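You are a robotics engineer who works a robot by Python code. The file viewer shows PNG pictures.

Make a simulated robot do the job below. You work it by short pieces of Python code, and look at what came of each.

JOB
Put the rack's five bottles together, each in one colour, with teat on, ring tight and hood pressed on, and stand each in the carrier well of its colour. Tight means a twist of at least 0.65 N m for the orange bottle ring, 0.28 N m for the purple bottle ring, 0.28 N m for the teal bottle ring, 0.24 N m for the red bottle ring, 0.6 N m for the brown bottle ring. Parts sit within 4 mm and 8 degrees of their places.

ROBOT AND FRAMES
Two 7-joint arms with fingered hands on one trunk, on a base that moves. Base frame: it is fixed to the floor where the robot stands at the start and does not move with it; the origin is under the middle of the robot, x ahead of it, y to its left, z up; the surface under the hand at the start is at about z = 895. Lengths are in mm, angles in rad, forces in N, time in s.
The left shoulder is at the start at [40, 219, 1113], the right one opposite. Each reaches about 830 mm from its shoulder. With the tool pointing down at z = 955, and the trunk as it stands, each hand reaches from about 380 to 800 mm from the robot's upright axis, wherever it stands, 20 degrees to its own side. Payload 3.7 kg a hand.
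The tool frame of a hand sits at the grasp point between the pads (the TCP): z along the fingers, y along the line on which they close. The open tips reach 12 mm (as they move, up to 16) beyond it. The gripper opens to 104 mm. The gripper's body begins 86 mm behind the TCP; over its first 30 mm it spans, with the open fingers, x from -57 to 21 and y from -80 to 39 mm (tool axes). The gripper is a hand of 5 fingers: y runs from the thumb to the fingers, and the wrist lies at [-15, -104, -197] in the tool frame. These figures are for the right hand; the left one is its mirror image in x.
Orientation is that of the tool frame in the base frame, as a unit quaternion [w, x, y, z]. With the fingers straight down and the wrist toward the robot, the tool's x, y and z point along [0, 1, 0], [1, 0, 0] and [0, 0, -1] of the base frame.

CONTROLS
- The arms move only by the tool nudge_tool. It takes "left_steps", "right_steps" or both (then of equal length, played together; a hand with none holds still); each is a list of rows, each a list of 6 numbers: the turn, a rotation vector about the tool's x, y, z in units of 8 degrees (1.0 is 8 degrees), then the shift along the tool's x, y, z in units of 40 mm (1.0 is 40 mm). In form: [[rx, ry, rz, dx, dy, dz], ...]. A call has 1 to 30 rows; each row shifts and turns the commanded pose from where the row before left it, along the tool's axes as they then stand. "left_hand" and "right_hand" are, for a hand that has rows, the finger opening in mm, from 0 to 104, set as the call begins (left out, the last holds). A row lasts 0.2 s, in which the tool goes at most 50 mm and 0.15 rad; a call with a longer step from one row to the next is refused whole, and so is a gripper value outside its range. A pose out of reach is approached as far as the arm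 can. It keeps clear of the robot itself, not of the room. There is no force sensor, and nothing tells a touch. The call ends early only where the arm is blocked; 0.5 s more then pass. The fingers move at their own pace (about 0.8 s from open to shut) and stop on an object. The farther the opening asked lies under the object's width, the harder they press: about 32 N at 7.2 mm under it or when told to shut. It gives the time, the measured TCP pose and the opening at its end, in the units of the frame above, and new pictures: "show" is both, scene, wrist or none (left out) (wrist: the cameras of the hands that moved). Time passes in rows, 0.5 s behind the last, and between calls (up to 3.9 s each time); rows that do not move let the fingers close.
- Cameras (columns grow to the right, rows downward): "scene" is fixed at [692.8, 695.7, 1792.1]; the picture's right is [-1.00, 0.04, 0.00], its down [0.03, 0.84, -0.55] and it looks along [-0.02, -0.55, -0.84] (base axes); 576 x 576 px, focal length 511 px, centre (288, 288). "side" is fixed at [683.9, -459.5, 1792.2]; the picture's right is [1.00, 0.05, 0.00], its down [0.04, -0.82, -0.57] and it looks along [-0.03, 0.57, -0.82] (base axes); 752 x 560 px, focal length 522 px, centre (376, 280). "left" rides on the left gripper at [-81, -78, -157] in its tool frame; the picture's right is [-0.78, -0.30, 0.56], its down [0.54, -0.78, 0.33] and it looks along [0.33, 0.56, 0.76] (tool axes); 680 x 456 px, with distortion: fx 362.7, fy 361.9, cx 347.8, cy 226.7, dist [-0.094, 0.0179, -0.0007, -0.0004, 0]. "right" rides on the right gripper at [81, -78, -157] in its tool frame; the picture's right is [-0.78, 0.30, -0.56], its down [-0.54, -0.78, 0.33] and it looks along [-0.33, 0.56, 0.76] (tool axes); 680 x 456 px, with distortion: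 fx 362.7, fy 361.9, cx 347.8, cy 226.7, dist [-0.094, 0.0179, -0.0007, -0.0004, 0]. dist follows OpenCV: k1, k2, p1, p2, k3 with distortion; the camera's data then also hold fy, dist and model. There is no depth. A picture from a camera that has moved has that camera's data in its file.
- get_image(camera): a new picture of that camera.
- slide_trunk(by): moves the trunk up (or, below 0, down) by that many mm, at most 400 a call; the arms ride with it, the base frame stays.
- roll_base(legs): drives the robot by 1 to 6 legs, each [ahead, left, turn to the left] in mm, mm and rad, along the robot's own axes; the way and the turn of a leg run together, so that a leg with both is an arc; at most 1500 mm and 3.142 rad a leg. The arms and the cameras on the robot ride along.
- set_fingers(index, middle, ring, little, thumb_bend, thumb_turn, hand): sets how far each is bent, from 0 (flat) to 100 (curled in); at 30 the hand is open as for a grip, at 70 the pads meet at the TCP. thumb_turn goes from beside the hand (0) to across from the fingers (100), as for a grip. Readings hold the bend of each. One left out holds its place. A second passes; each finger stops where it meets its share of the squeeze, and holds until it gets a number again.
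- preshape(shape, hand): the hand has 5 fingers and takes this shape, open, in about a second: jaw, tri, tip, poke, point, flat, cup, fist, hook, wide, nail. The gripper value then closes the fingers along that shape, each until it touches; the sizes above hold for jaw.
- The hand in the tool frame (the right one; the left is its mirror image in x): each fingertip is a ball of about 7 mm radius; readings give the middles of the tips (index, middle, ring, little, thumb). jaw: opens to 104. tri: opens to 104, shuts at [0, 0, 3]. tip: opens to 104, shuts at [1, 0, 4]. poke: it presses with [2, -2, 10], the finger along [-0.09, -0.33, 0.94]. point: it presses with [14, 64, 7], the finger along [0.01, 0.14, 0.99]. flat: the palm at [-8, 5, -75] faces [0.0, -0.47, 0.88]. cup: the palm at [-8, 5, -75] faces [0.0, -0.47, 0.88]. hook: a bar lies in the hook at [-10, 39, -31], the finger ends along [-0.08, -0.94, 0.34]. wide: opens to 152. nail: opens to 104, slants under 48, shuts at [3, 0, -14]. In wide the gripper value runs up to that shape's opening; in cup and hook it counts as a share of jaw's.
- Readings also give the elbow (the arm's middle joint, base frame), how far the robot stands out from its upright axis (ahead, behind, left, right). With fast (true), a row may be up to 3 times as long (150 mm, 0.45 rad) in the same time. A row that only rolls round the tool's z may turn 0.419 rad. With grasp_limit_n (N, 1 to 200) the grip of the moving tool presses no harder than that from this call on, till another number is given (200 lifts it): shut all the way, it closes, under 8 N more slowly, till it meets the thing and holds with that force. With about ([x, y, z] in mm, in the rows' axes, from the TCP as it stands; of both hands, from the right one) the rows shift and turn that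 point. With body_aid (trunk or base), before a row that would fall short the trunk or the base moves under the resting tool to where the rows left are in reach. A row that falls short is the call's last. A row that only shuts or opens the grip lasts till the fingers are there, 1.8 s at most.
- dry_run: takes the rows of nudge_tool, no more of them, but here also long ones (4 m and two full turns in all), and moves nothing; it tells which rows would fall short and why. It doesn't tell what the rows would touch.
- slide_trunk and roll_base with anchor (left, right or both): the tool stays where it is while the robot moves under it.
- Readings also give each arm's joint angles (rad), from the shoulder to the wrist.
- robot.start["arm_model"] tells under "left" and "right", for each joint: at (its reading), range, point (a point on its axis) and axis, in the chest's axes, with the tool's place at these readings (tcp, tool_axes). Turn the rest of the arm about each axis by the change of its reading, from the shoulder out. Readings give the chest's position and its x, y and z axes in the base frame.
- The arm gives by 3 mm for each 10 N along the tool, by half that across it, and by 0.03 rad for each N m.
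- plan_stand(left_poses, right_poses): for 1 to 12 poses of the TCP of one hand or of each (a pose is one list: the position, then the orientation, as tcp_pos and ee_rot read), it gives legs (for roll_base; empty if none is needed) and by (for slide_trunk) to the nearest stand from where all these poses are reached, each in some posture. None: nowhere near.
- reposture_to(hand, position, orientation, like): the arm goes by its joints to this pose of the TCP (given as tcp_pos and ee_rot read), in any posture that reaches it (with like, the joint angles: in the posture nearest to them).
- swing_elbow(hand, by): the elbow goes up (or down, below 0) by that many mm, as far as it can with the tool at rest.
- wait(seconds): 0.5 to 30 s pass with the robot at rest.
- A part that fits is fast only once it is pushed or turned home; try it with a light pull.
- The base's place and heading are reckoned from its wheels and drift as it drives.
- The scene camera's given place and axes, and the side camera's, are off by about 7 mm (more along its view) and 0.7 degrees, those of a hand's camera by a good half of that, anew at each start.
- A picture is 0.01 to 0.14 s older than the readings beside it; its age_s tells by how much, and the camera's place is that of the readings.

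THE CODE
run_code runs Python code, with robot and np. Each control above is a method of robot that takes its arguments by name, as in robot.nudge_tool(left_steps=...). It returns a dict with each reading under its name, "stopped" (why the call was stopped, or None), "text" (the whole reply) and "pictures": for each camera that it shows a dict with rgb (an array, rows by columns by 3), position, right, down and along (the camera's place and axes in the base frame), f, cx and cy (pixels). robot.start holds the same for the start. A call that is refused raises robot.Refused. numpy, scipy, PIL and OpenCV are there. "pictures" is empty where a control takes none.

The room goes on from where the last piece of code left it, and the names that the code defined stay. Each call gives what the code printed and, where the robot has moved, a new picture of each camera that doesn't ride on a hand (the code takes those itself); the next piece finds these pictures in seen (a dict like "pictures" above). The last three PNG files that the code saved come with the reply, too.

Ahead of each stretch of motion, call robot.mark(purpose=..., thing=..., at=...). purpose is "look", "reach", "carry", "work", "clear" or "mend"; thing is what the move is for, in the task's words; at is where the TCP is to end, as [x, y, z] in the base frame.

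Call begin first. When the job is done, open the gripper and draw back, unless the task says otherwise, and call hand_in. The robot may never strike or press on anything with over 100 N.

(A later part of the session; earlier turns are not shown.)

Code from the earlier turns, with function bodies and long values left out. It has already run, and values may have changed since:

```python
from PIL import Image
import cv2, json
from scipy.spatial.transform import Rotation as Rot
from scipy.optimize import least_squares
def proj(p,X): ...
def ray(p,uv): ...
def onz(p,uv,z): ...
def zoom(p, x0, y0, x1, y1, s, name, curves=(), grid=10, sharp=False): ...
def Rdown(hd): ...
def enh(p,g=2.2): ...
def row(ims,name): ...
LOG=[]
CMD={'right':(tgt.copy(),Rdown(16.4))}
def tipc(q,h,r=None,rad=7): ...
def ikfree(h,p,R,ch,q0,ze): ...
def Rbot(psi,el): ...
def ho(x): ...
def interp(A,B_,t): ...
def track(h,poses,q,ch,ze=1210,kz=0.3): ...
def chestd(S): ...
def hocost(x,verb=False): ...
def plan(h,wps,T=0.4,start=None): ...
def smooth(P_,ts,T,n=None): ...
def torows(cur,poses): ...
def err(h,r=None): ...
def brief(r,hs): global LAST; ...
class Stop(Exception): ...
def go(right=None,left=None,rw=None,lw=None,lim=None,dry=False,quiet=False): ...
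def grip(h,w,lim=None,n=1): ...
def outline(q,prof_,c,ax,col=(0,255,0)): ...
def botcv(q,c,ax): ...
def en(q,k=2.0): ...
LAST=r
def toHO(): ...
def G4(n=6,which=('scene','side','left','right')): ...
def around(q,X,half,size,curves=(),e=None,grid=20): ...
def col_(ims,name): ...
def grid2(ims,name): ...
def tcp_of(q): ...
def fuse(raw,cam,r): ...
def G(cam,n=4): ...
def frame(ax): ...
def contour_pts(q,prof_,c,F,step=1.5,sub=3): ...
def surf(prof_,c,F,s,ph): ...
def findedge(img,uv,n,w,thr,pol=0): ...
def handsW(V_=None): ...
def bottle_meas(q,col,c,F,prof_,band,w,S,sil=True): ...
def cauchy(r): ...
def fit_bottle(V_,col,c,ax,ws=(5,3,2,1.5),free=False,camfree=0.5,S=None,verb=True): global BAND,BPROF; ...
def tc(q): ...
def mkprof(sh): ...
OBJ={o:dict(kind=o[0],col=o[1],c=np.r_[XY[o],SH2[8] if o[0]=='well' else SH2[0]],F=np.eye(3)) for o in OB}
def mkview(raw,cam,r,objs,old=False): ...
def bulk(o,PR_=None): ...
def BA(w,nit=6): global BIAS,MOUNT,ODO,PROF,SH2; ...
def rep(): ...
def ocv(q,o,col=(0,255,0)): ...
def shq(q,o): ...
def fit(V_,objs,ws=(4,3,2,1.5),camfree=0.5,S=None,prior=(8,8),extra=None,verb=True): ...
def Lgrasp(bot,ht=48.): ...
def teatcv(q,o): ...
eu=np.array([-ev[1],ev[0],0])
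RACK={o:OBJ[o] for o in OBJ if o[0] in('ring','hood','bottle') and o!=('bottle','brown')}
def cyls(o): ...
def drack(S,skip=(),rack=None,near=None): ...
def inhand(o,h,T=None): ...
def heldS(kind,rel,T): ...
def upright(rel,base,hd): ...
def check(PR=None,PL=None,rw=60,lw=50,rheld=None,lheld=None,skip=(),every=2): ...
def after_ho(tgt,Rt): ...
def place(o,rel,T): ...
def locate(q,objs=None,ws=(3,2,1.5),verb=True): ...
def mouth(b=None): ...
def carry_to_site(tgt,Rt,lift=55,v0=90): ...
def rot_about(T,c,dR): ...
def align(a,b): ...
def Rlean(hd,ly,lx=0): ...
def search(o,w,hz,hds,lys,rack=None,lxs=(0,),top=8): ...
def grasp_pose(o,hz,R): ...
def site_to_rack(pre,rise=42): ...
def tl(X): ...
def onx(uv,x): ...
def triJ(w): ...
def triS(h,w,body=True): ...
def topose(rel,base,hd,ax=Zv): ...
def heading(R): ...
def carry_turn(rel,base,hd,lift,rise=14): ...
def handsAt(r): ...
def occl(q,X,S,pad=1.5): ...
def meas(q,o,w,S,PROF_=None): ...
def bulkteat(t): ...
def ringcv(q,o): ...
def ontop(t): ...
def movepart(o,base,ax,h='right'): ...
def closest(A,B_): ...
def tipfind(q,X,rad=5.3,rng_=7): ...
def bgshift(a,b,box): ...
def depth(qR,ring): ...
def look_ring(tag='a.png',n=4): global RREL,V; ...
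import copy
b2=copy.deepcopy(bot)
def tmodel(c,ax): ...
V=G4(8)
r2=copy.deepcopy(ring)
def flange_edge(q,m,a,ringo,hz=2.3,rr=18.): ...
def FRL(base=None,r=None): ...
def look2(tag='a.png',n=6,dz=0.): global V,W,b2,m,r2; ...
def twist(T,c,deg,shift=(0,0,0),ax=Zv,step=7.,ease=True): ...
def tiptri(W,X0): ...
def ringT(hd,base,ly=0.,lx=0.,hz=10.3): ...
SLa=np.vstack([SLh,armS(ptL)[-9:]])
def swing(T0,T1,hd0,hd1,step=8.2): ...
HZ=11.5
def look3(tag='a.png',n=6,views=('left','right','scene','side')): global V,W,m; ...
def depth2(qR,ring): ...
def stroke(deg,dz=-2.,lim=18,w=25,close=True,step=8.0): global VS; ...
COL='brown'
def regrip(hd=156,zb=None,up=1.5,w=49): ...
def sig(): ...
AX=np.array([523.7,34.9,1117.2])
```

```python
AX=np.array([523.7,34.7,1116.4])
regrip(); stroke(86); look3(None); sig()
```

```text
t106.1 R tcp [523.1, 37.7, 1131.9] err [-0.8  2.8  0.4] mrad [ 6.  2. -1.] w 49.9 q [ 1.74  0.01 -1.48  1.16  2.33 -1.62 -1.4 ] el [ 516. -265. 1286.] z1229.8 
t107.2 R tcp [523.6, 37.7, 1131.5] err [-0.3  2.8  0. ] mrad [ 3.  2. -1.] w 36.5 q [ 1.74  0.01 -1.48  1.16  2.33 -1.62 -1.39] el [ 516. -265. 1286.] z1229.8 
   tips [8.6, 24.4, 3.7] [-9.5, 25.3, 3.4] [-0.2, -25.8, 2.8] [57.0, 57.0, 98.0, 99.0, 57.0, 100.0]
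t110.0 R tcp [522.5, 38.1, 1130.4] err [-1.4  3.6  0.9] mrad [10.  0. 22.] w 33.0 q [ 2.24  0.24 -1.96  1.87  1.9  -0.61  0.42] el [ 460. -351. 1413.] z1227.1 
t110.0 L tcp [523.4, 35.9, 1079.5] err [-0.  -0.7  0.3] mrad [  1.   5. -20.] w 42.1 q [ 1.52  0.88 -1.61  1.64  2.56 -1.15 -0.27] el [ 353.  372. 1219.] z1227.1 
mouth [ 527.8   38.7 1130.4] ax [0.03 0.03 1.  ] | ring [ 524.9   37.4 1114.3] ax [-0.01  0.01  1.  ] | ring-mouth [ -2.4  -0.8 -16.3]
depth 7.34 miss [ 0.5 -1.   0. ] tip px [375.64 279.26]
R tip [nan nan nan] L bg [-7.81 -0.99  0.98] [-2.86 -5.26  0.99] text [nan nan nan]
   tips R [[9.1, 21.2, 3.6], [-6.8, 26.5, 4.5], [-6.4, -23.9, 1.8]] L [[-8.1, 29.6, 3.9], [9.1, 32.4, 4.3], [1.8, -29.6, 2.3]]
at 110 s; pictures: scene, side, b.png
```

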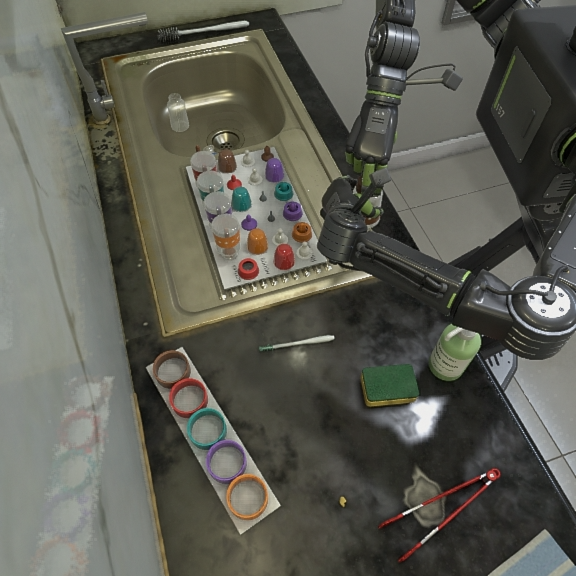

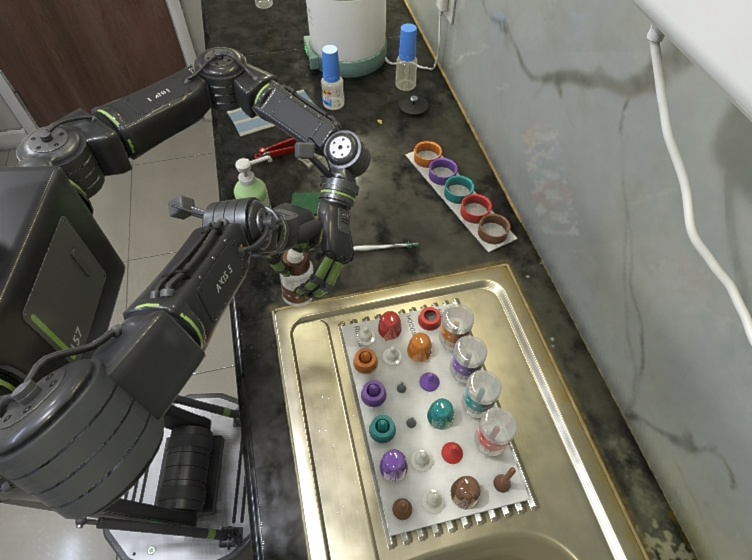

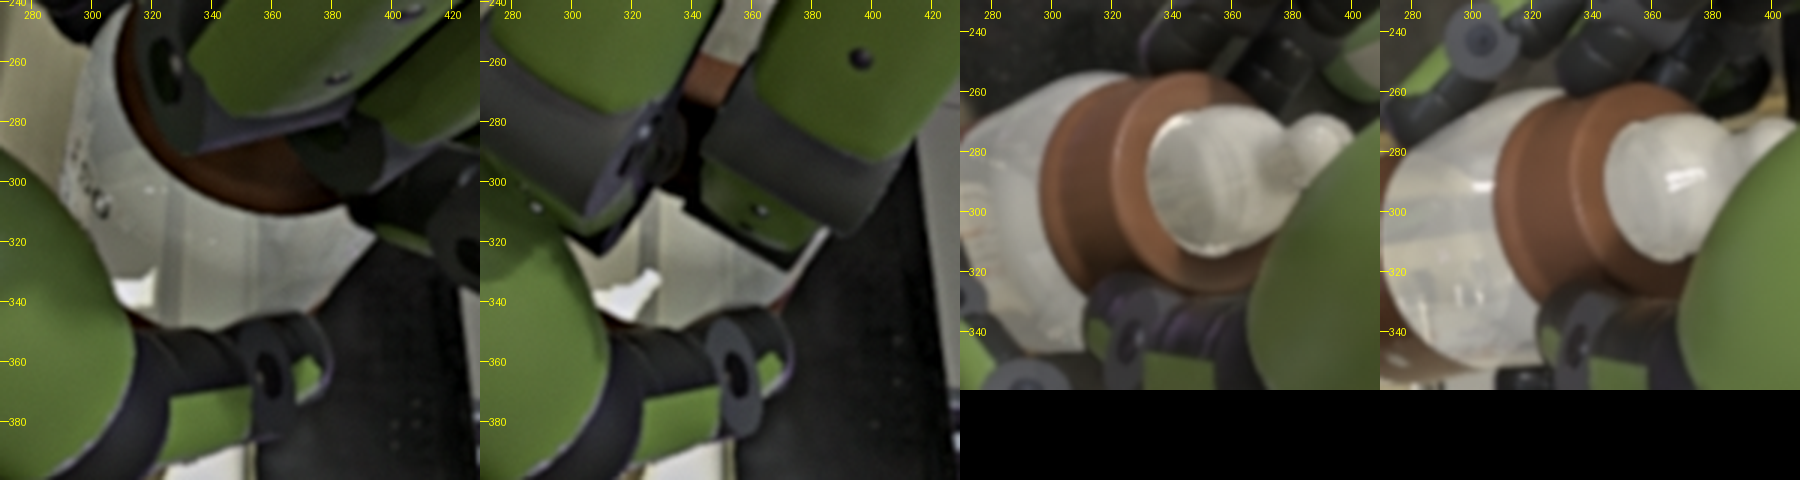

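```python
def undist_ray(q,uv): 
    return np.array([ray(q,u) for u in uv])
def camrot(a,b,zfun,mask=None,verb=True):
    """6-DOF motion of a hand camera between pictures a and b from tracked background points (on planes z)"""
    A=np.clip(a['f32'].mean(2),0,255).astype(np.uint8); B_=np.clip(b['f32'].mean(2),0,255).astype(np.uint8)
    cl=cv2.createCLAHE(3,(6,6)); A=cl.apply(A); B_=cl.apply(B_)
    P=cv2.goodFeaturesToTrack(A,600,.01,6,mask=mask); Q,st,er=cv2.calcOpticalFlowPyrLK(A,B_,P,None,winSize=(17,17),maxLevel=2); P2,st2,_=cv2.calcOpticalFlowPyrLK(B_,A,Q,None,winSize=(17,17),maxLevel=2)
    ok=(st[:,0]==1)&(st2[:,0]==1)&(np.linalg.norm(P-P2,axis=2)[:,0]<.25); P=P[ok,0].astype(float);Q=Q[ok,0].astype(float)
    X=[];U=[];PP=[]
    for u,v in zip(P,Q):
        x=zfun(a,u)
        if x is not None: X.append(x);U.append(v);PP.append(u)
    X=np.array(X);U=np.array(U); c=a['T'][0]
    def f(d):
        dR=Rot.from_rotvec(d[:3]*1e-3).as_matrix(); Xc=(X-c-d[3:])@dR+c
        return np.r_[(proj(a,Xc)-U).ravel(),d[3:]/8]
    s=least_squares(f,np.zeros(6),loss='cauchy',f_scale=.3); res=np.linalg.norm(s.fun[:-3].reshape(-1,2),axis=1)
    if verb: print(a['cam'],'n',len(X),'inl',(res<.6).sum(),'rot mrad',s.x[:3].round(1),'shift',s.x[3:].round(1))
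    return s.x,np.array(PP),res
def zbg(q,u):
    d=ray(q,u); d=d/np.linalg.norm(d)
    if d[2]>-.15: return None
    x=q['position']+d*(900-q['position'][2])/d[2]
    if x[:2]@eu[:2]>UEDGE+15: return x
    if x[:2]@eu[:2]<UEDGE-15: return q['position']+d*(0-q['position'][2])/d[2]
    return None
def handmask(qs,rs):
    M=np.full(qs[0]['rgb'].shape[:2],255,np.uint8)
    for q,r in zip(qs,rs):
        S=np.vstack([handsAt(r),np.array([[*(b2['c']+[0,0,h_]),32] for h_ in range(0,141,20)])]); dd=(S[:,:3]-q['position'])@q['along']; S=S[dd>15]; dd=dd[dd>15]
        for uv,r_ in zip(proj(q,S[:,:3]),(S[:,3]+4)*q['f']/dd):
            if np.abs(uv).max()<3000: cv2.circle(M,tuple(int(t) for t in uv),int(r_*1.15+8),0,-1)
    return M
e1=onz(V['left'],(425,330),895); e2=onz(V['left'],(432,440),895); print(e1@np.r_[eu[:2],0],e2@np.r_[eu[:2],0]); UEDGE=float(e1[:2]@eu[:2])
rS=[r for r in LOG if r['t']==107.2][0]
M=handmask([VS['left'],V['left']],[rS,LAST]); x,PP,res=camrot(VS['left'],V['left'],zbg,M)
im=V['left']['rgb'].copy(); im[M==0]//=3
for u,r_ in zip(PP,res): cv2.circle(im,tuple(int(t) for t in u),2,(0,255,0) if r_<.6 else (255,0,0),-1)
row([Image.fromarray(VS['left']['rgb']),Image.fromarray(im)],'a.png')
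row([zoom(v['right'],230,170,480,400,3,None,[],grid=20) for v in (VS,V)],'b.png')
print(LAST['right_bend'],LAST['left_bend'])
```

```text
364.99164559816927 372.7528638647216
left n 213 inl 121 rot mrad [  3.2   5.  -19.2] shift [ 1.2 -1.3 -0.5]
[60.0, 54.0, 100.0, 100.0, 58.0, 100.0] [52.0, 50.0, 100.0, 100.0, 58.0, 100.0]
at 110 s; pictures: a.png, b.png
```

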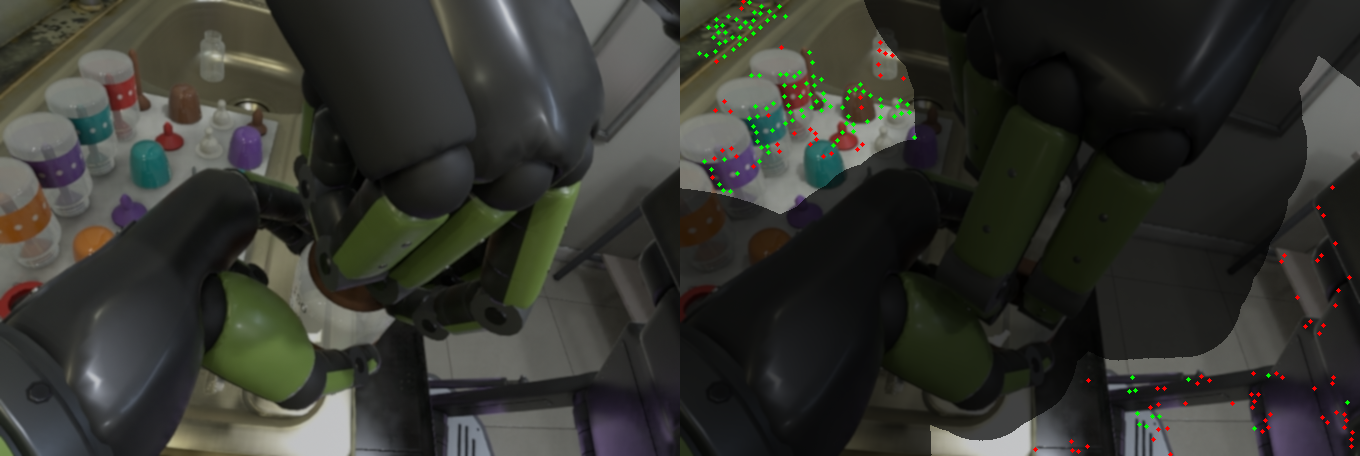

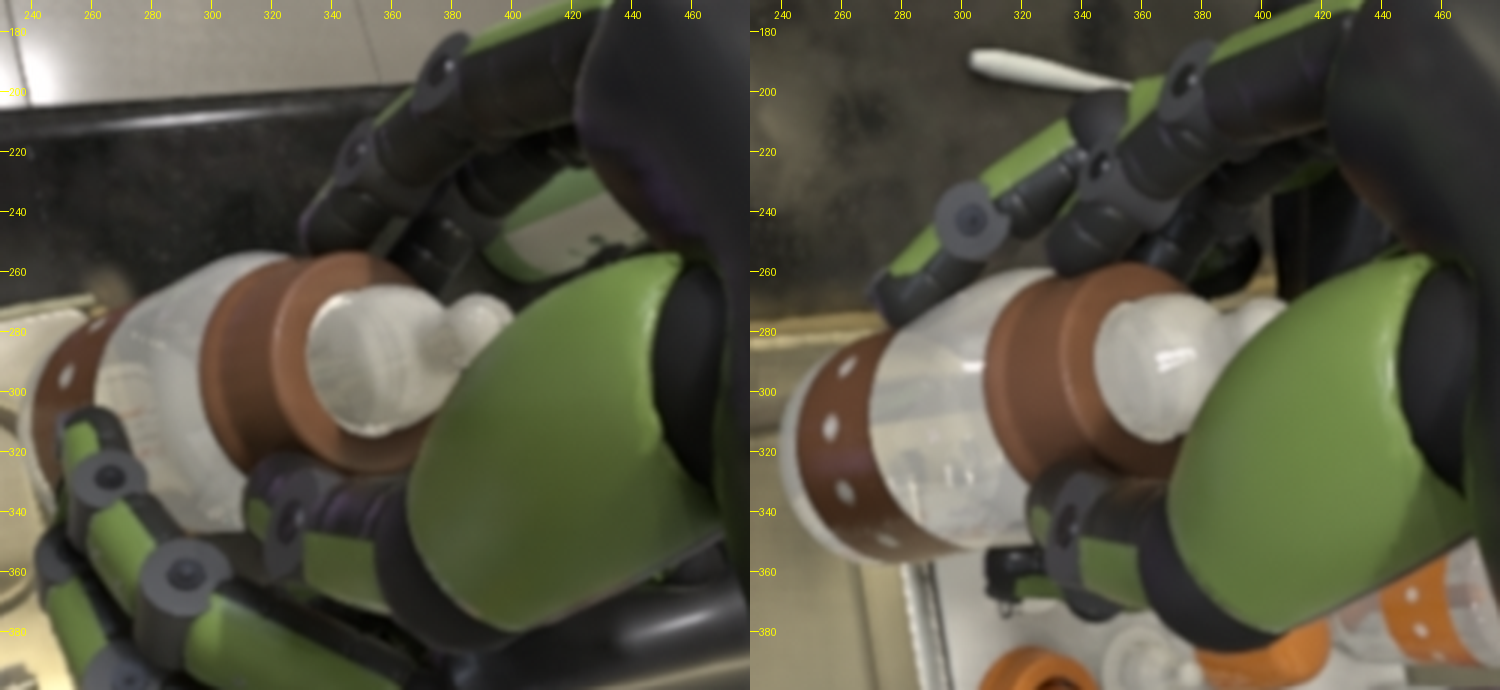

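```python
VL=V; rL=LAST
AX=np.array([523.7,34.2,1115.9])
regrip(hd=125,up=0.5)
V0=G4(6,('left','right')); r0=LAST; brief(LAST,['left'])
M=handmask([V0['left'],VL['left']],[r0,rL]); x,_,_=camrot(V0['left'],VL['left'],zbg,M)
look3('a.png')
```

```text
t113.3 R tcp [522.4, 36.7, 1130.1] err [-1.6  2.4 -0.9] mrad [ 1. -2. -3.] w 49.0 q [ 1.8   0.2  -1.56  1.46  2.27 -1.21 -0.87] el [ 514. -324. 1300.] z1227.4 
t113.3 L tcp [522.9, 36.0, 1079.5] err [-0.5 -0.6  0.3] mrad [ 0. -1.  3.] w 41.2 q [ 1.52  0.9  -1.61  1.66  2.55 -1.12 -0.26] el [ 350.  376. 1218.] z1227.4 
left n 180 inl 114 rot mrad [  3.2   3.7 -19.1] shift [ 0.5 -1.5  0.1]
mouth [ 527.1   40.2 1129.7] ax [0.07 0.03 1.  ] | ring [ 526.3   38.3 1116.6] ax [0.07 0.07 0.99] | ring-mouth [  0.1  -1.5 -13.2]
depth 11.8 miss [-0.3  0.1  0. ] tip px [394.22 286.85]
at 113 s; pictures: scene, side, a.png
```

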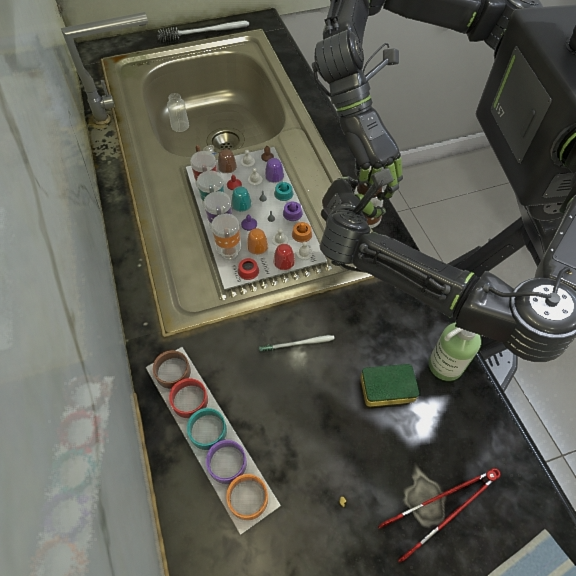

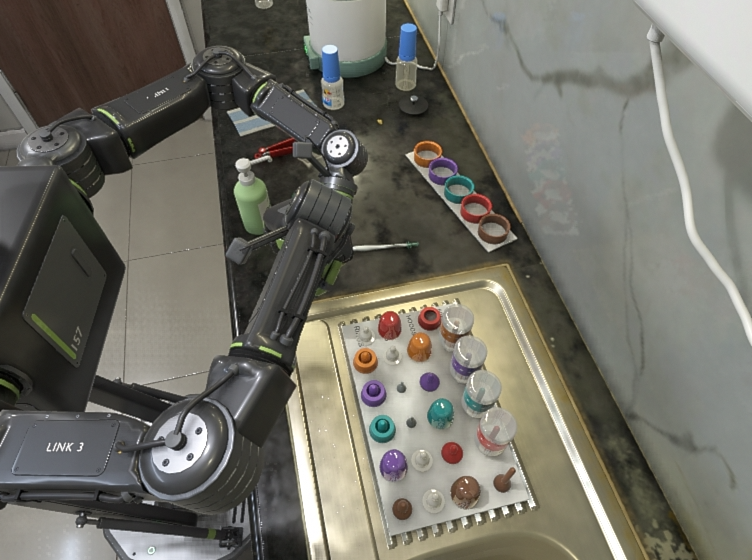

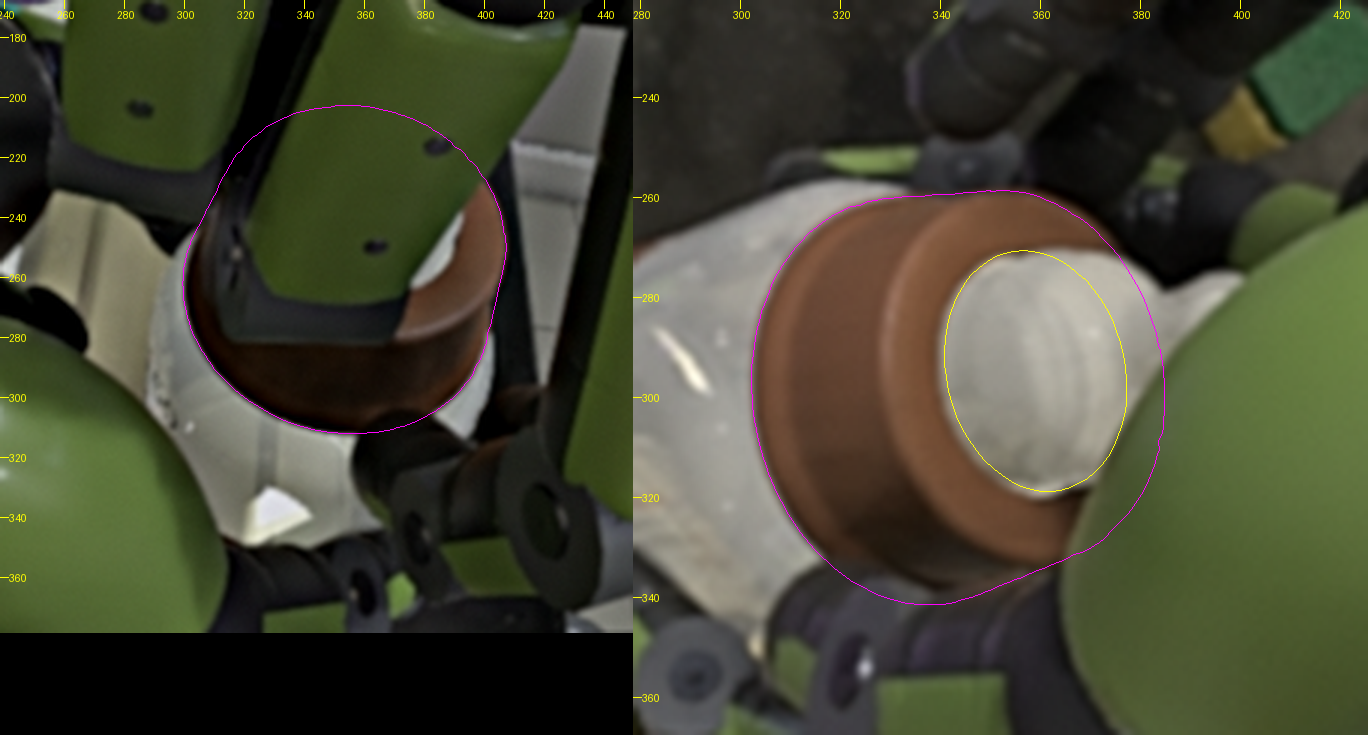

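```python
p,R=CMD['right']; tgt=p+[4.6,3.4,1.0]
robot.mark(purpose='reach',thing='brown bottle ring',at=tgt.tolist())
go(right=plan('right',[(tgt,R,20)],T=.2))
def tighten(deg,shift=(0,0,0),close=True,step=6.,w=18):
    global VT,rT
    T=CMD['right']; c=T[0]+T[1]@np.array([0.3,0.1,3.6]); PR=twist(T,c,-deg,shift,step=step)
    robot.mark(purpose='work',thing=COL+' bottle ring',at=PR[-1][0].tolist())
    if close: grip('right',w,200)
    go(right=PR); brief(LAST,['left']); torque()
def torque():
    global VT,rT
    VT=G4(6,('left','right')); rT=LAST
    M=handmask([V0['left'],VT['left']],[r0,rT]); x,_,_=camrot(V0['left'],VT['left'],zbg,M); print('  torque ~',round(-x[2]/30,2),'N m')
    print('   tips R',[LAST['right_fingertips'][i] for i in(0,1,4)],'L',[LAST['left_fingertips'][i] for i in(0,1,4)])
    row([zoom(enh(VT['left'],1.4),250,200,450,420,3,None,[],grid=20),zoom(VT['right'],230,180,470,400,3,None,[],grid=20)],'b.png')
tighten(24,(-6.,-4.,0))
```

```text
t114.4 R tcp [527.4, 40.1, 1131.2] err [-1.2  2.4 -0.8] mrad [ 1. -2. -3.] w 49.0 q [ 1.8   0.18 -1.55  1.43  2.27 -1.22 -0.88] el [ 516. -322. 1301.] z1227.4 
t115.5 R tcp [527.6, 40.2, 1131.1] err [-1.   2.5 -0.9] mrad [-1. -3. -3.] w 30.6 q [ 1.8   0.18 -1.55  1.43  2.27 -1.23 -0.88] el [ 516. -322. 1301.] z1227.4 
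   tips [7.7, 23.5, 3.8] [-9.8, 23.5, 4.0] [1.0, -26.5, 2.8] [58.0, 58.0, 98.0, 99.0, 55.0, 100.0]
t117.0 R tcp [521.7, 35.5, 1129.9] err [-0.9  1.9 -2.1] mrad [8. 1. 8.] w 26.2 q [ 1.93  0.29 -1.69  1.68  2.15 -0.91 -0.4 ] el [ 501. -355. 1335.] z1228.3 
t117.0 L tcp [523.7, 35.1, 1080.3] err [ 0.3 -1.5  1.1] mrad [ 3.  3. -8.] w 41.4 q [ 1.52  0.89 -1.61  1.65  2.55 -1.13 -0.26] el [ 351.  375. 1218.] z1228.3 
left n 231 inl 189 rot mrad [  3.2   0.9 -10.1] shift [-1.  -1.6 -0.4]
  torque ~ 0.34 N m
   tips R [[10.3, 21.2, 4.0], [-7.2, 25.0, 4.6], [-9.2, -24.5, 2.2]] L [[-10.1, 29.3, 4.4], [9.0, 30.7, 3.8], [1.3, -30.9, 3.1]]
at 117 s; pictures: scene, side, b.png
```

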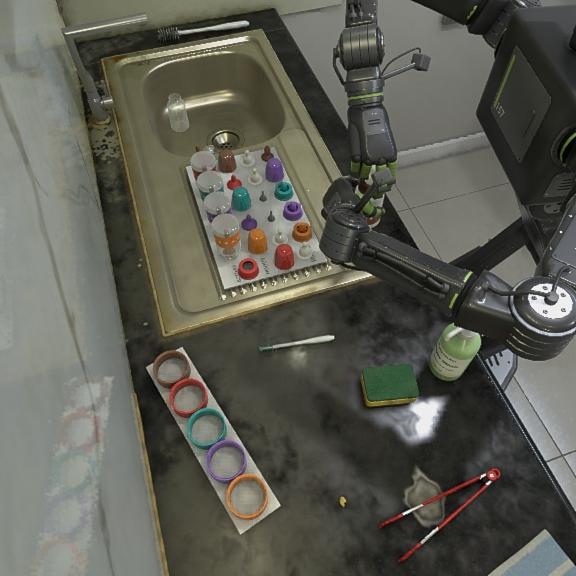

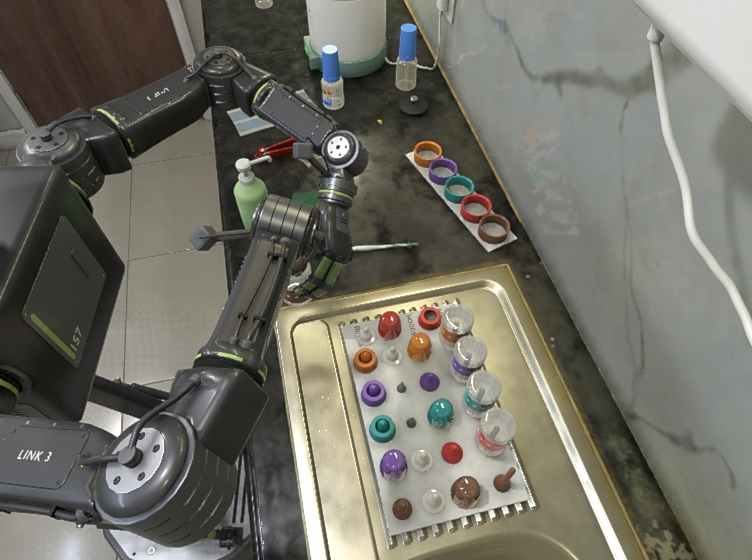

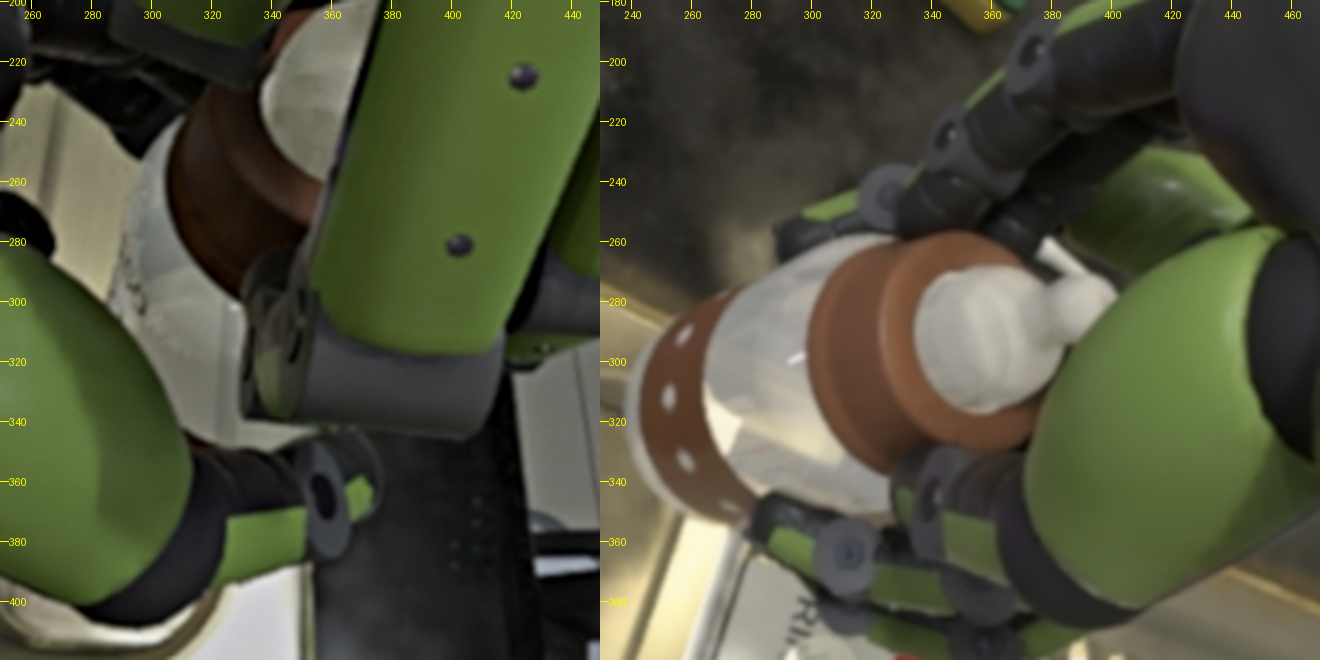

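```python
def tighten(deg,shift=(0,0,0),close=False,step=6.,w=18,lim=None):
    T=CMD['right']; c=T[0]+T[1]@np.array([0.3,0.1,3.6]); PR=twist(T,c,-deg,shift,step=step)
    robot.mark(purpose='work',thing=COL+' bottle ring',at=PR[-1][0].tolist())
    if close: grip('right',w,lim or 200); lim=None
    go(right=PR,lim=lim); brief(LAST,['left']); torque()
tighten(13,(2.,0,0))
print(LAST['right_bend'])
```

```text
t118.3 R tcp [523.9, 35.6, 1131.0] err [-0.7  2.1 -1. ] mrad [ 4. -2. 25.] w 25.7 q [ 2.04  0.3  -1.79  1.76  2.07 -0.78 -0.11] el [ 490. -358. 1366.] z1226.4 
t118.3 L tcp [523.7, 35.2, 1080.7] err [ 0.3 -1.4  1.5] mrad [  3.   1. -24.] w 42.3 q [ 1.53  0.88 -1.61  1.64  2.55 -1.15 -0.27] el [ 353.  374. 1216.] z1226.4 
left n 194 inl 126 rot mrad [  4.8   0.2 -25.4] shift [-0.4 -1.8 -0.1]
  torque ~ 0.85 N m
   tips R [[8.7, 20.8, 4.2], [-8.7, 25.0, 3.6], [-9.2, -24.5, 2.2]] L [[-10.8, 29.5, 4.4], [7.4, 32.6, 5.2], [2.2, -29.0, 2.1]]
[59.0, 56.0, 100.0, 100.0, 58.0, 100.0]
at 118 s; pictures: scene, side, b.png
```

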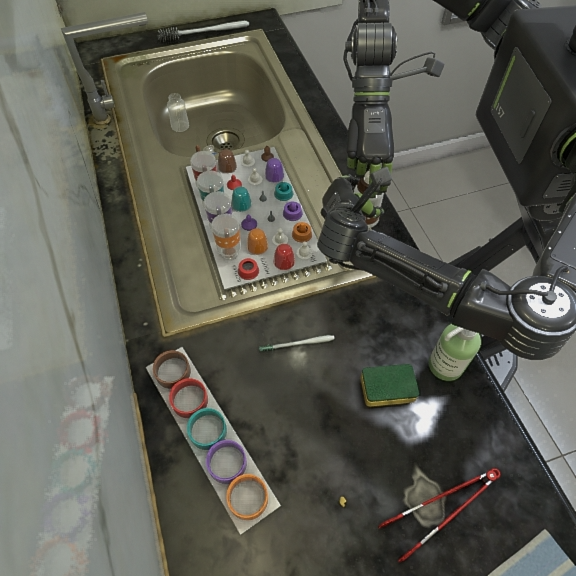

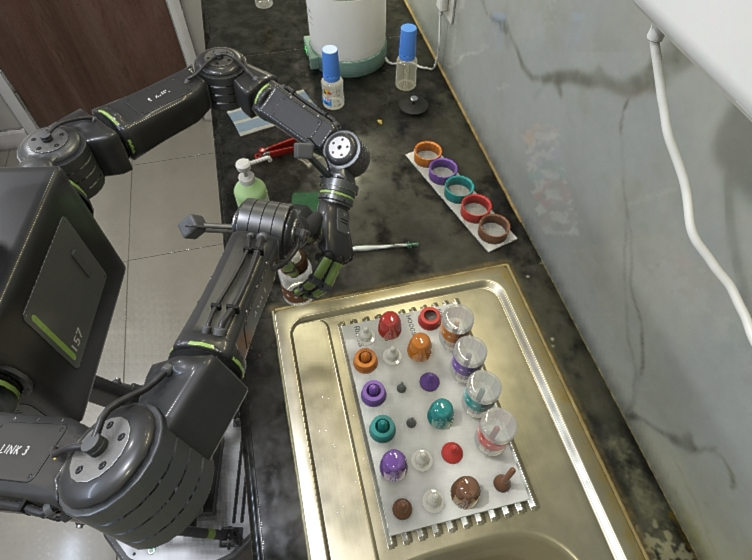

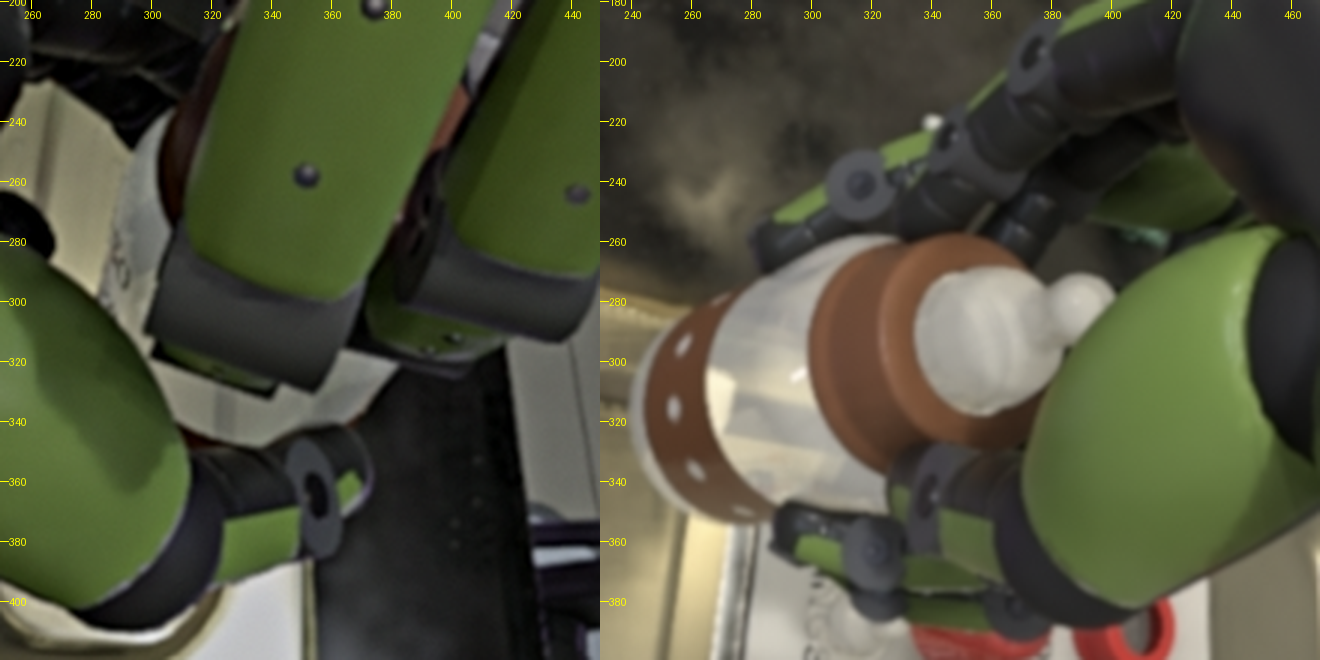

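```python
print(list(RACK))
SLsite=SLa
search(('hood','brown'),52,24,range(-60,121,15),(0,),top=14)
```

```text
[('ring', 'red'), ('ring', 'teal'), ('ring', 'purple'), ('ring', 'orange'), ('hood', 'brown'), ('hood', 'red'), ('hood', 'teal'), ('hood', 'purple'), ('hood', 'orange'), ('bottle', 'red'), ('bottle', 'teal'), ('bottle', 'purple'), ('bottle', 'orange'), ('teat', 'T0'), ('teat', 'T1'), ('teat', 'T4'), ('teat', 'T5')]
  d 23.2 hd -45 lean 0,0 by peg L 198 q [ 1.29  0.35 -1.35  1.01  0.64 -1.52  1.56]
  d 19.9 hd -30 lean 0,0 by peg L 210 q [ 1.26  0.44 -1.33  1.14  0.65 -1.39  1.36]
  d 16.4 hd -60 lean 0,0 by peg L 196 q [ 1.33  0.23 -1.39  0.82  0.68 -1.61  1.74]
  d 10.0 hd -15 lean 0,0 by peg L 208 q [ 1.27  0.53 -1.36  1.22  0.73 -1.22  1.15]
  d 8.1 hd 45 lean 0,0 by peg L 258 q [ 1.26  0.58 -1.26  0.96  1.53 -0.93 -0.43]
  d 4.5 hd 0 lean 0,0 by peg L 204 q [ 1.3   0.59 -1.42  1.23  0.87 -1.04  0.88]
  d 2.7 hd 60 lean 0,0 by ('bottle', 'red') L 289 q [ 1.26  0.48 -1.16  0.73  1.67 -1.09 -0.88]
  d 0.5 hd 75 lean 0,0 by ('bottle', 'red') L 320 q [ 1.35  0.27 -1.04  0.24  1.7  -1.31 -1.39]
  d -1.0 hd 15 lean 0,0 by ('teat', 'T5') L 213 q [ 1.29  0.62 -1.39  1.2   1.05 -0.91  0.51]
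  d -3.3 hd 30 lean 0,0 by peg L 232 q [ 1.27  0.62 -1.34  1.11  1.3  -0.87  0.05]
at 118 s; pictures: none, as the robot has not moved
```

```python
CUR='brown'; COL=['brown','red','teal','purple','orange']
def dwells(S,skip=()):
    d=1e9
    for k in COL:
        if k in skip: continue
        rad=np.linalg.norm(S[:,:2]-OBJ[('well',k)]['c'][:2],axis=1); d=min(d,(np.hypot(np.maximum(np.abs(rad-31.3)-1.8,0),np.maximum(S[:,2]-934,0))-S[:,3]).min())
    return d
def stroke(deg,dz=-2.,lim=18,w=25,close=True,step=8.0):
    global VS
    T=CMD['right']; c=T[0]+T[1]@np.array([0.3,0.1,3.6]); PR=twist(T,c,-deg,(0,0,0),step=step); n=len(PR)
    PR=[(p+[0,0,dz*min(1,.5+.5*(i+1)/n)],R) for i,(p,R) in enumerate(PR)]
    robot.mark(purpose='work',thing=CUR+' bottle ring',at=PR[-1][0].tolist())
    if close: grip('right',w,lim)
    VS=G4(6,('left','right'))
    go(right=PR,lim=None if close else lim); brief(LAST,['left'])
def regrip(hd=156,zb=None,up=1.5,w=49):
    p,R=CMD['right']; T0=(p+[0,0,up],R); T1=ringT(hd,np.r_[AX[:2],zb if zb is not None else AX[2]],0,0,HZ)
    robot.mark(purpose='reach',thing=CUR+' bottle ring',at=T1[0].tolist())
    go(right=[T0]*2+swing(T0,T1,heading(R),hd,step=8.2),rw=w)
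def tighten(deg,shift=(0,0,0),close=False,step=6.,w=18,lim=None):
    T=CMD['right']; c=T[0]+T[1]@np.array([0.3,0.1,3.6]); PR=twist(T,c,-deg,shift,step=step)
    robot.mark(purpose='work',thing=CUR+' bottle ring',at=PR[-1][0].tolist())
    if close: grip('right',w,lim or 200); lim=None
    go(right=PR,lim=lim); brief(LAST,['left']); torque()
for hd in (38,42,45,48,52): search(('hood','brown'),52,24,[hd],(0,),top=1)
o=('hood','brown'); G_=grasp_pose(o,24,Rdown(47)); pre=(G_[0]+[0,0,42],G_[1])
PR=[CMD['right']]*2+site_to_rack(pre,rise=62)
check(PR,None,rw=52,lw=54,lheld=None,skip=[o])
print([ (p.round().tolist()) for p,_ in PR])
```

```text
d 2.1 hd 38 lean 0,0 by peg L 245 q [ 1.27  0.61 -1.31  1.04  1.44 -0.88 -0.2 ]
  d 5.5 hd 42 lean 0,0 by peg L 253 q [ 1.26  0.59 -1.27  1.    1.49 -0.91 -0.33]
  d 8.1 hd 45 lean 0,0 by peg L 258 q [ 1.26  0.58 -1.26  0.96  1.53 -0.93 -0.43]
  d 9.0 hd 48 lean 0,0 by ('bottle', 'red') L 264 q [ 1.25  0.56 -1.23  0.92  1.56 -0.96 -0.52]
  d 7.0 hd 52 lean 0,0 by ('bottle', 'red') L 272 q [ 1.25  0.54 -1.21  0.87  1.61 -0.99 -0.64]
21 rows
  R-L [5, 5, 8, 16, 26, 33, 34, 38, 57, 90, 126, 154, 178, 202, 230, 258, 266, 271, 271, 267, 266]
  R-rack [208, 208, 212, 224, 241, 253, 250, 241, 233, 217, 203, 184, 158, 126, 98, 64, 38, 22, 13, 11, 10]
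  L-rack 135  disp 74  chest 91  mgR 65  mgL 31  ikerr 0
  end R [ 1.62  0.59 -1.9   0.98  2.09 -0.76 -0.52] [ 496. -446. 1234.] L [ 1.52  0.89 -1.61  1.65  2.55 -1.13 -0.27] [ 353.  378. 1215.]
[[525.0, 33.0, 1132.0], [525.0, 33.0, 1132.0], [525.0, 33.0, 1137.0], [525.0, 33.0, 1151.0], [525.0, 33.0, 1170.0], [529.0, 29.0, 1186.0], [547.0, 12.0, 1192.0], [575.0, -15.0, 1191.0], [604.0, -43.0, 1189.0], [633.0, -70.0, 1187.0], [662.0, -98.0, 1185.0], [689.0, -123.0, 1175.0], [712.0, -145.0, 1154.0], [734.0, -166.0, 1128.0], [755.0, -187.0, 1101.0], [777.0, -207.0, 1074.0], [799.0, -228.0, 1048.0], [815.0, -243.0, 1022.0], [821.0, -249.0, 998.0], [821.0, -250.0, 982.0], [821.0, -250.0, 975.0]]
at 118 s; pictures: none, as the robot has not moved
```

```python
robot.mark(purpose='reach',thing='brown bottle hood',at=G_[0].tolist())
go(right=PR,rw=53); brief(LAST,['left'])
V=G4(6); qq=locate(V['right'])
hood=copy.deepcopy(RACK[o]); hood['prior']=(2,2)
W=fit({'right':qq},[hood],ws=(2,1.5),camfree=.1); print(RACK[o]['c'])
r2['prior']=(4,4); b2['prior']=(4,4)
W2=fit({k:V[k] for k in('left','scene','side')},[r2,b2],ws=(4,3,2,1.5),camfree=.4); m=mouth(b2); print('ring-mouth',r2['c']-m)
row([around(qq,hood['c']+[0,0,30],75,700,ocv(qq,hood)+tipc(qq,'right'),e=1.0),around(W2['left'],m,70,700,ocv(W2['left'],b2)+ringcv(W2['left'],r2),e=1.2)],'a.png')
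row([around(W2[k],m+[0,0,-25],90,600,ocv(W2[k],b2)+ringcv(W2[k],r2),e=1.) for k in('scene','side')],'b.png')
```

```text
t124.1 R tcp [818.6, -249.2, 975.5] err [-2.7  0.4  0.3] mrad [ 3. -3.  1.] w 53.5 q [ 1.61  0.61 -1.87  1.02  2.04 -0.75 -0.48] el [ 491. -454. 1236.] z1229.1 
t124.1 L tcp [523.9, 35.2, 1080.5] err [ 0.5 -1.4  1.3] mrad [-3. -2.  2.] w 41.8 q [ 1.52  0.9  -1.61  1.66  2.55 -1.12 -0.26] el [ 350.  379. 1219.] z1229.1 
locate n 1216 cost/n 0.038 true-read [0.2 0.5 0.6] true-cmd [-2.2  1.9  0.7] mrad [ 2.7 -2.7  1. ]
hood brown c [ 820.8 -249.8  905.5] axis [-0. -0.  1.] moved [-0.1  0.1  0.2  0.2 -0.1] sd [0.7 0.2 1.2 0.6 1. ] n {'right': 90}
  cost/n 0.038 cam off {'right': [-0.0, 0.0]}
[ 820.85 -249.99  905.24]
ring brown c [ 528.    37.3 1116.8] axis [0.09 0.05 0.99] moved [ 1.9 -1.1  0.2  0.6 -1.5] sd [0.3 0.3 0.3 0.3 0.3] n {'left': 201, 'scene': 17, 'side': 45}
bottle brown c [ 521.    36.  1031.1] axis [0.08 0.02 1.  ] moved [ 1.6 -1.6  2.4  0.2  1.1] sd [0.3 0.3 0.4 0.5 0.6] n {'left': 88, 'scene': 11, 'side': 85}
  cost/n 0.065 cam off {'left': [-0.4, -0.3], 'scene': [0.4, 0.3], 'side': [-0.8, -0.7]}
ring-mouth [ -1.14  -0.44 -15.27]
at 124 s; pictures: scene, side, a.png, b.png
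```

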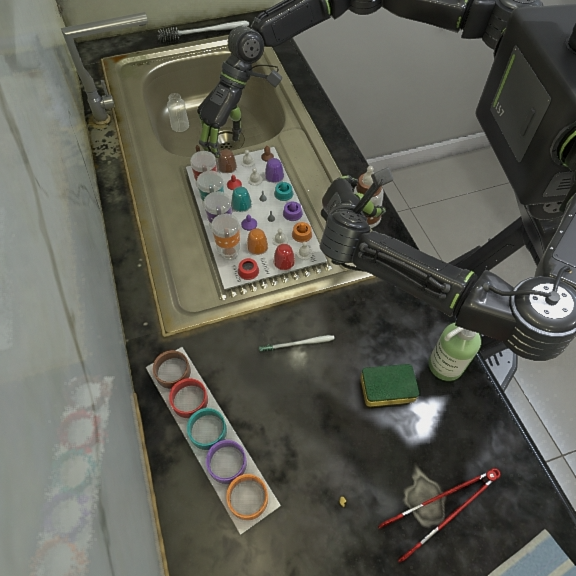

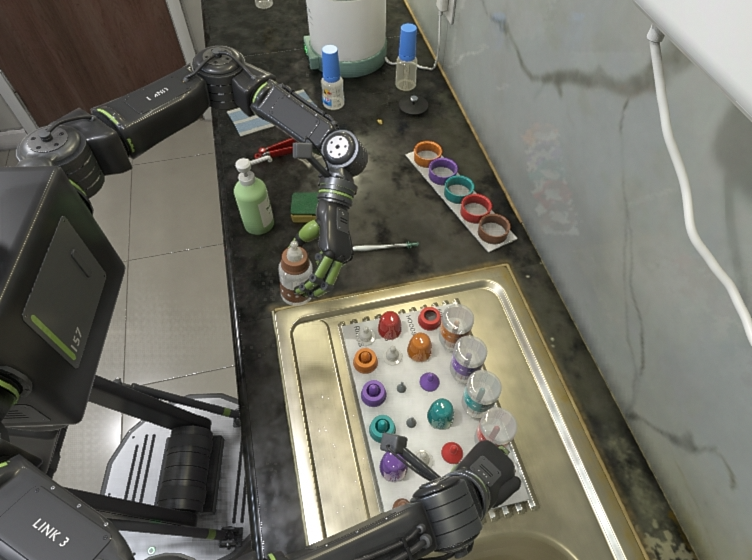

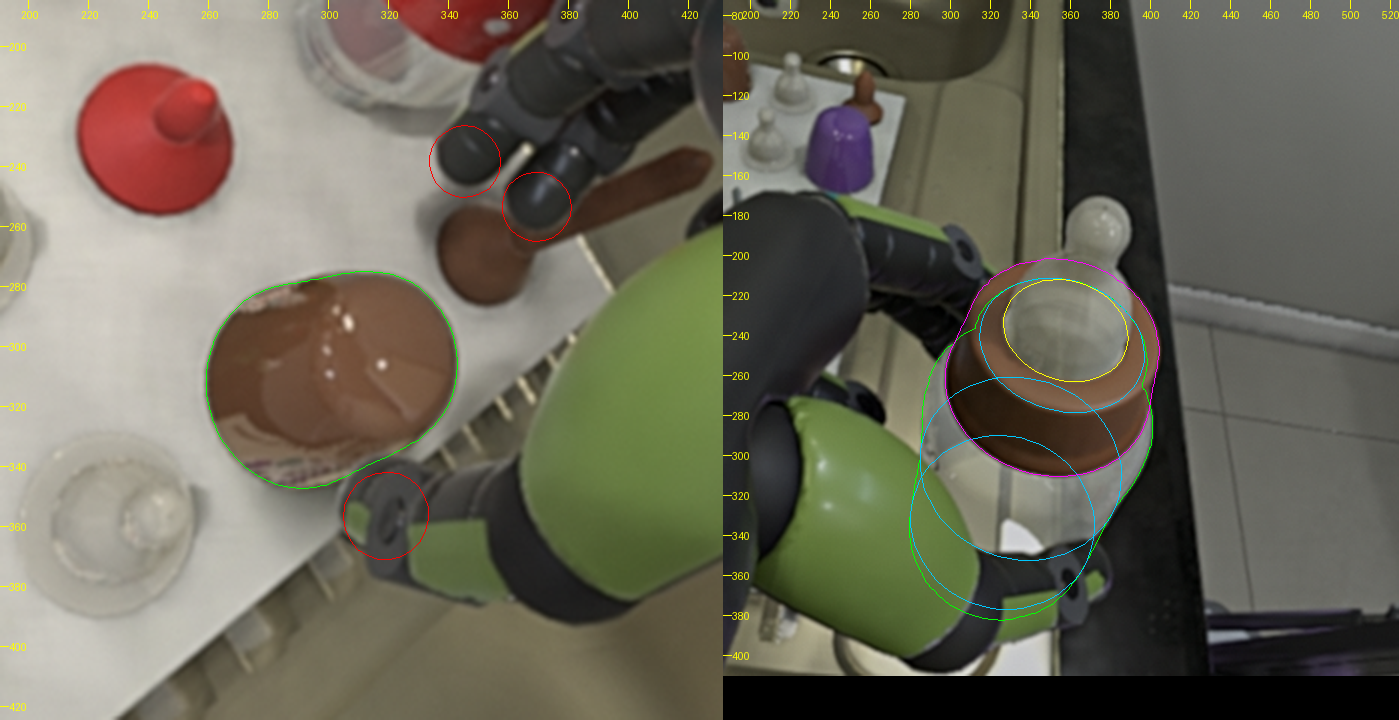

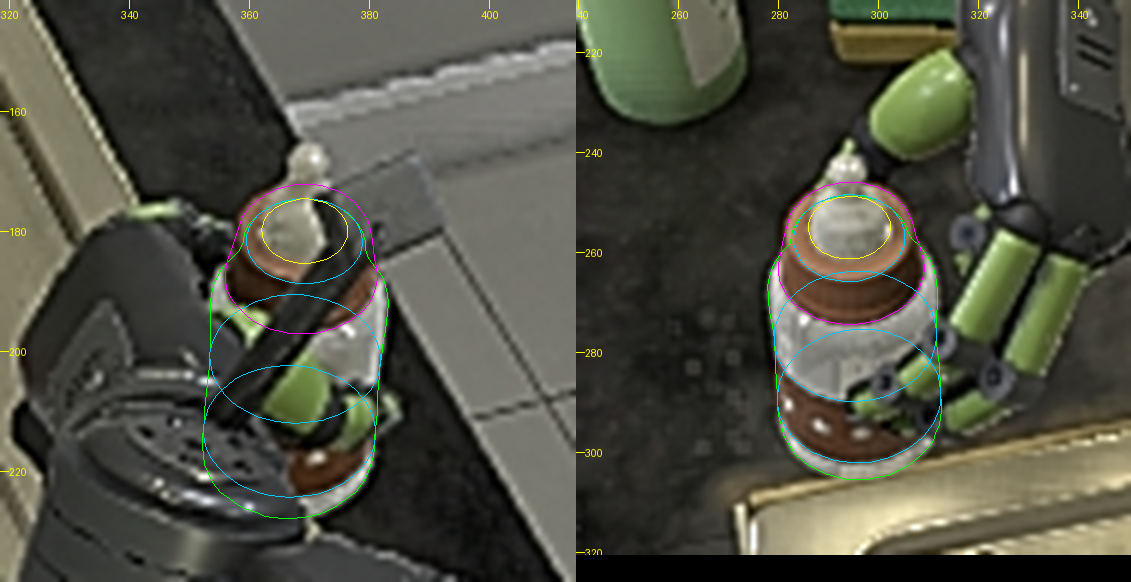

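```python
dxy=(qq['T'][0]-CMD['right'][0])*[1,1,0]; tgt=G_[0]-dxy*.85+[0,0,-.7]
p,R=CMD['right']
robot.mark(purpose='reach',thing='brown bottle hood',at=tgt.tolist())
go(right=plan('right',[(np.r_[tgt[:2],p[2]-12],R,60),(tgt,R,60)]))
grip('right',20,22)
q1=locate(G('right',6)); hood['prior']=(2,2); W=fit({'right':q1},[hood],ws=(2,1.5),camfree=.1)
HREL=inhand(hood,'right',q1['T']); print(HREL[0],HREL[1][:,2])
row([around(q1,hood['c']+[0,0,30],60,700,ocv(q1,hood)+tipc(q1,'right'),e=1.0)],'a.png')
```

```text
t125.7 R tcp [821.8, -249.3, 931.6] err [-1.3  1.9 -0.9] mrad [ 3. -3.  1.] w 53.5 q [ 1.53  0.58 -1.88  0.95  2.08 -0.69 -0.56] el [ 497. -441. 1212.] z1227.2 
t126.8 R tcp [821.9, -249.7, 931.7] err [-1.2  1.5 -0.8] mrad [ 3. -3.  1.] w 33.2 q [ 1.53  0.58 -1.88  0.95  2.08 -0.69 -0.56] el [ 497. -441. 1212.] z1227.2 
   tips [8.5, 24.9, 3.7] [-7.6, 25.1, 4.5] [0.7, -26.3, 3.2] [56.0, 57.0, 98.0, 99.0, 56.0, 100.0]
locate n 1024 cost/n 0.04 true-read [ 0.3  0.5 -0.2] true-cmd [-0.9  2.6 -1.1] mrad [ 0.9 -2.6  0.3]
hood brown c [ 822.4 -248.   904.9] axis [-0.01 -0.04  1.  ] moved [ 1.4  1.1 -0.6  1.7 -0.5] sd [0.7 0.2 0.9 0.5 1.2] n {'right': 79}
  cost/n 0.077 cam off {'right': [-0.0, 0.0]}
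[ 0.31  0.53 26.57] [-0.02 -0.03 -1.  ]
at 127 s; pictures: scene, side, a.png
```

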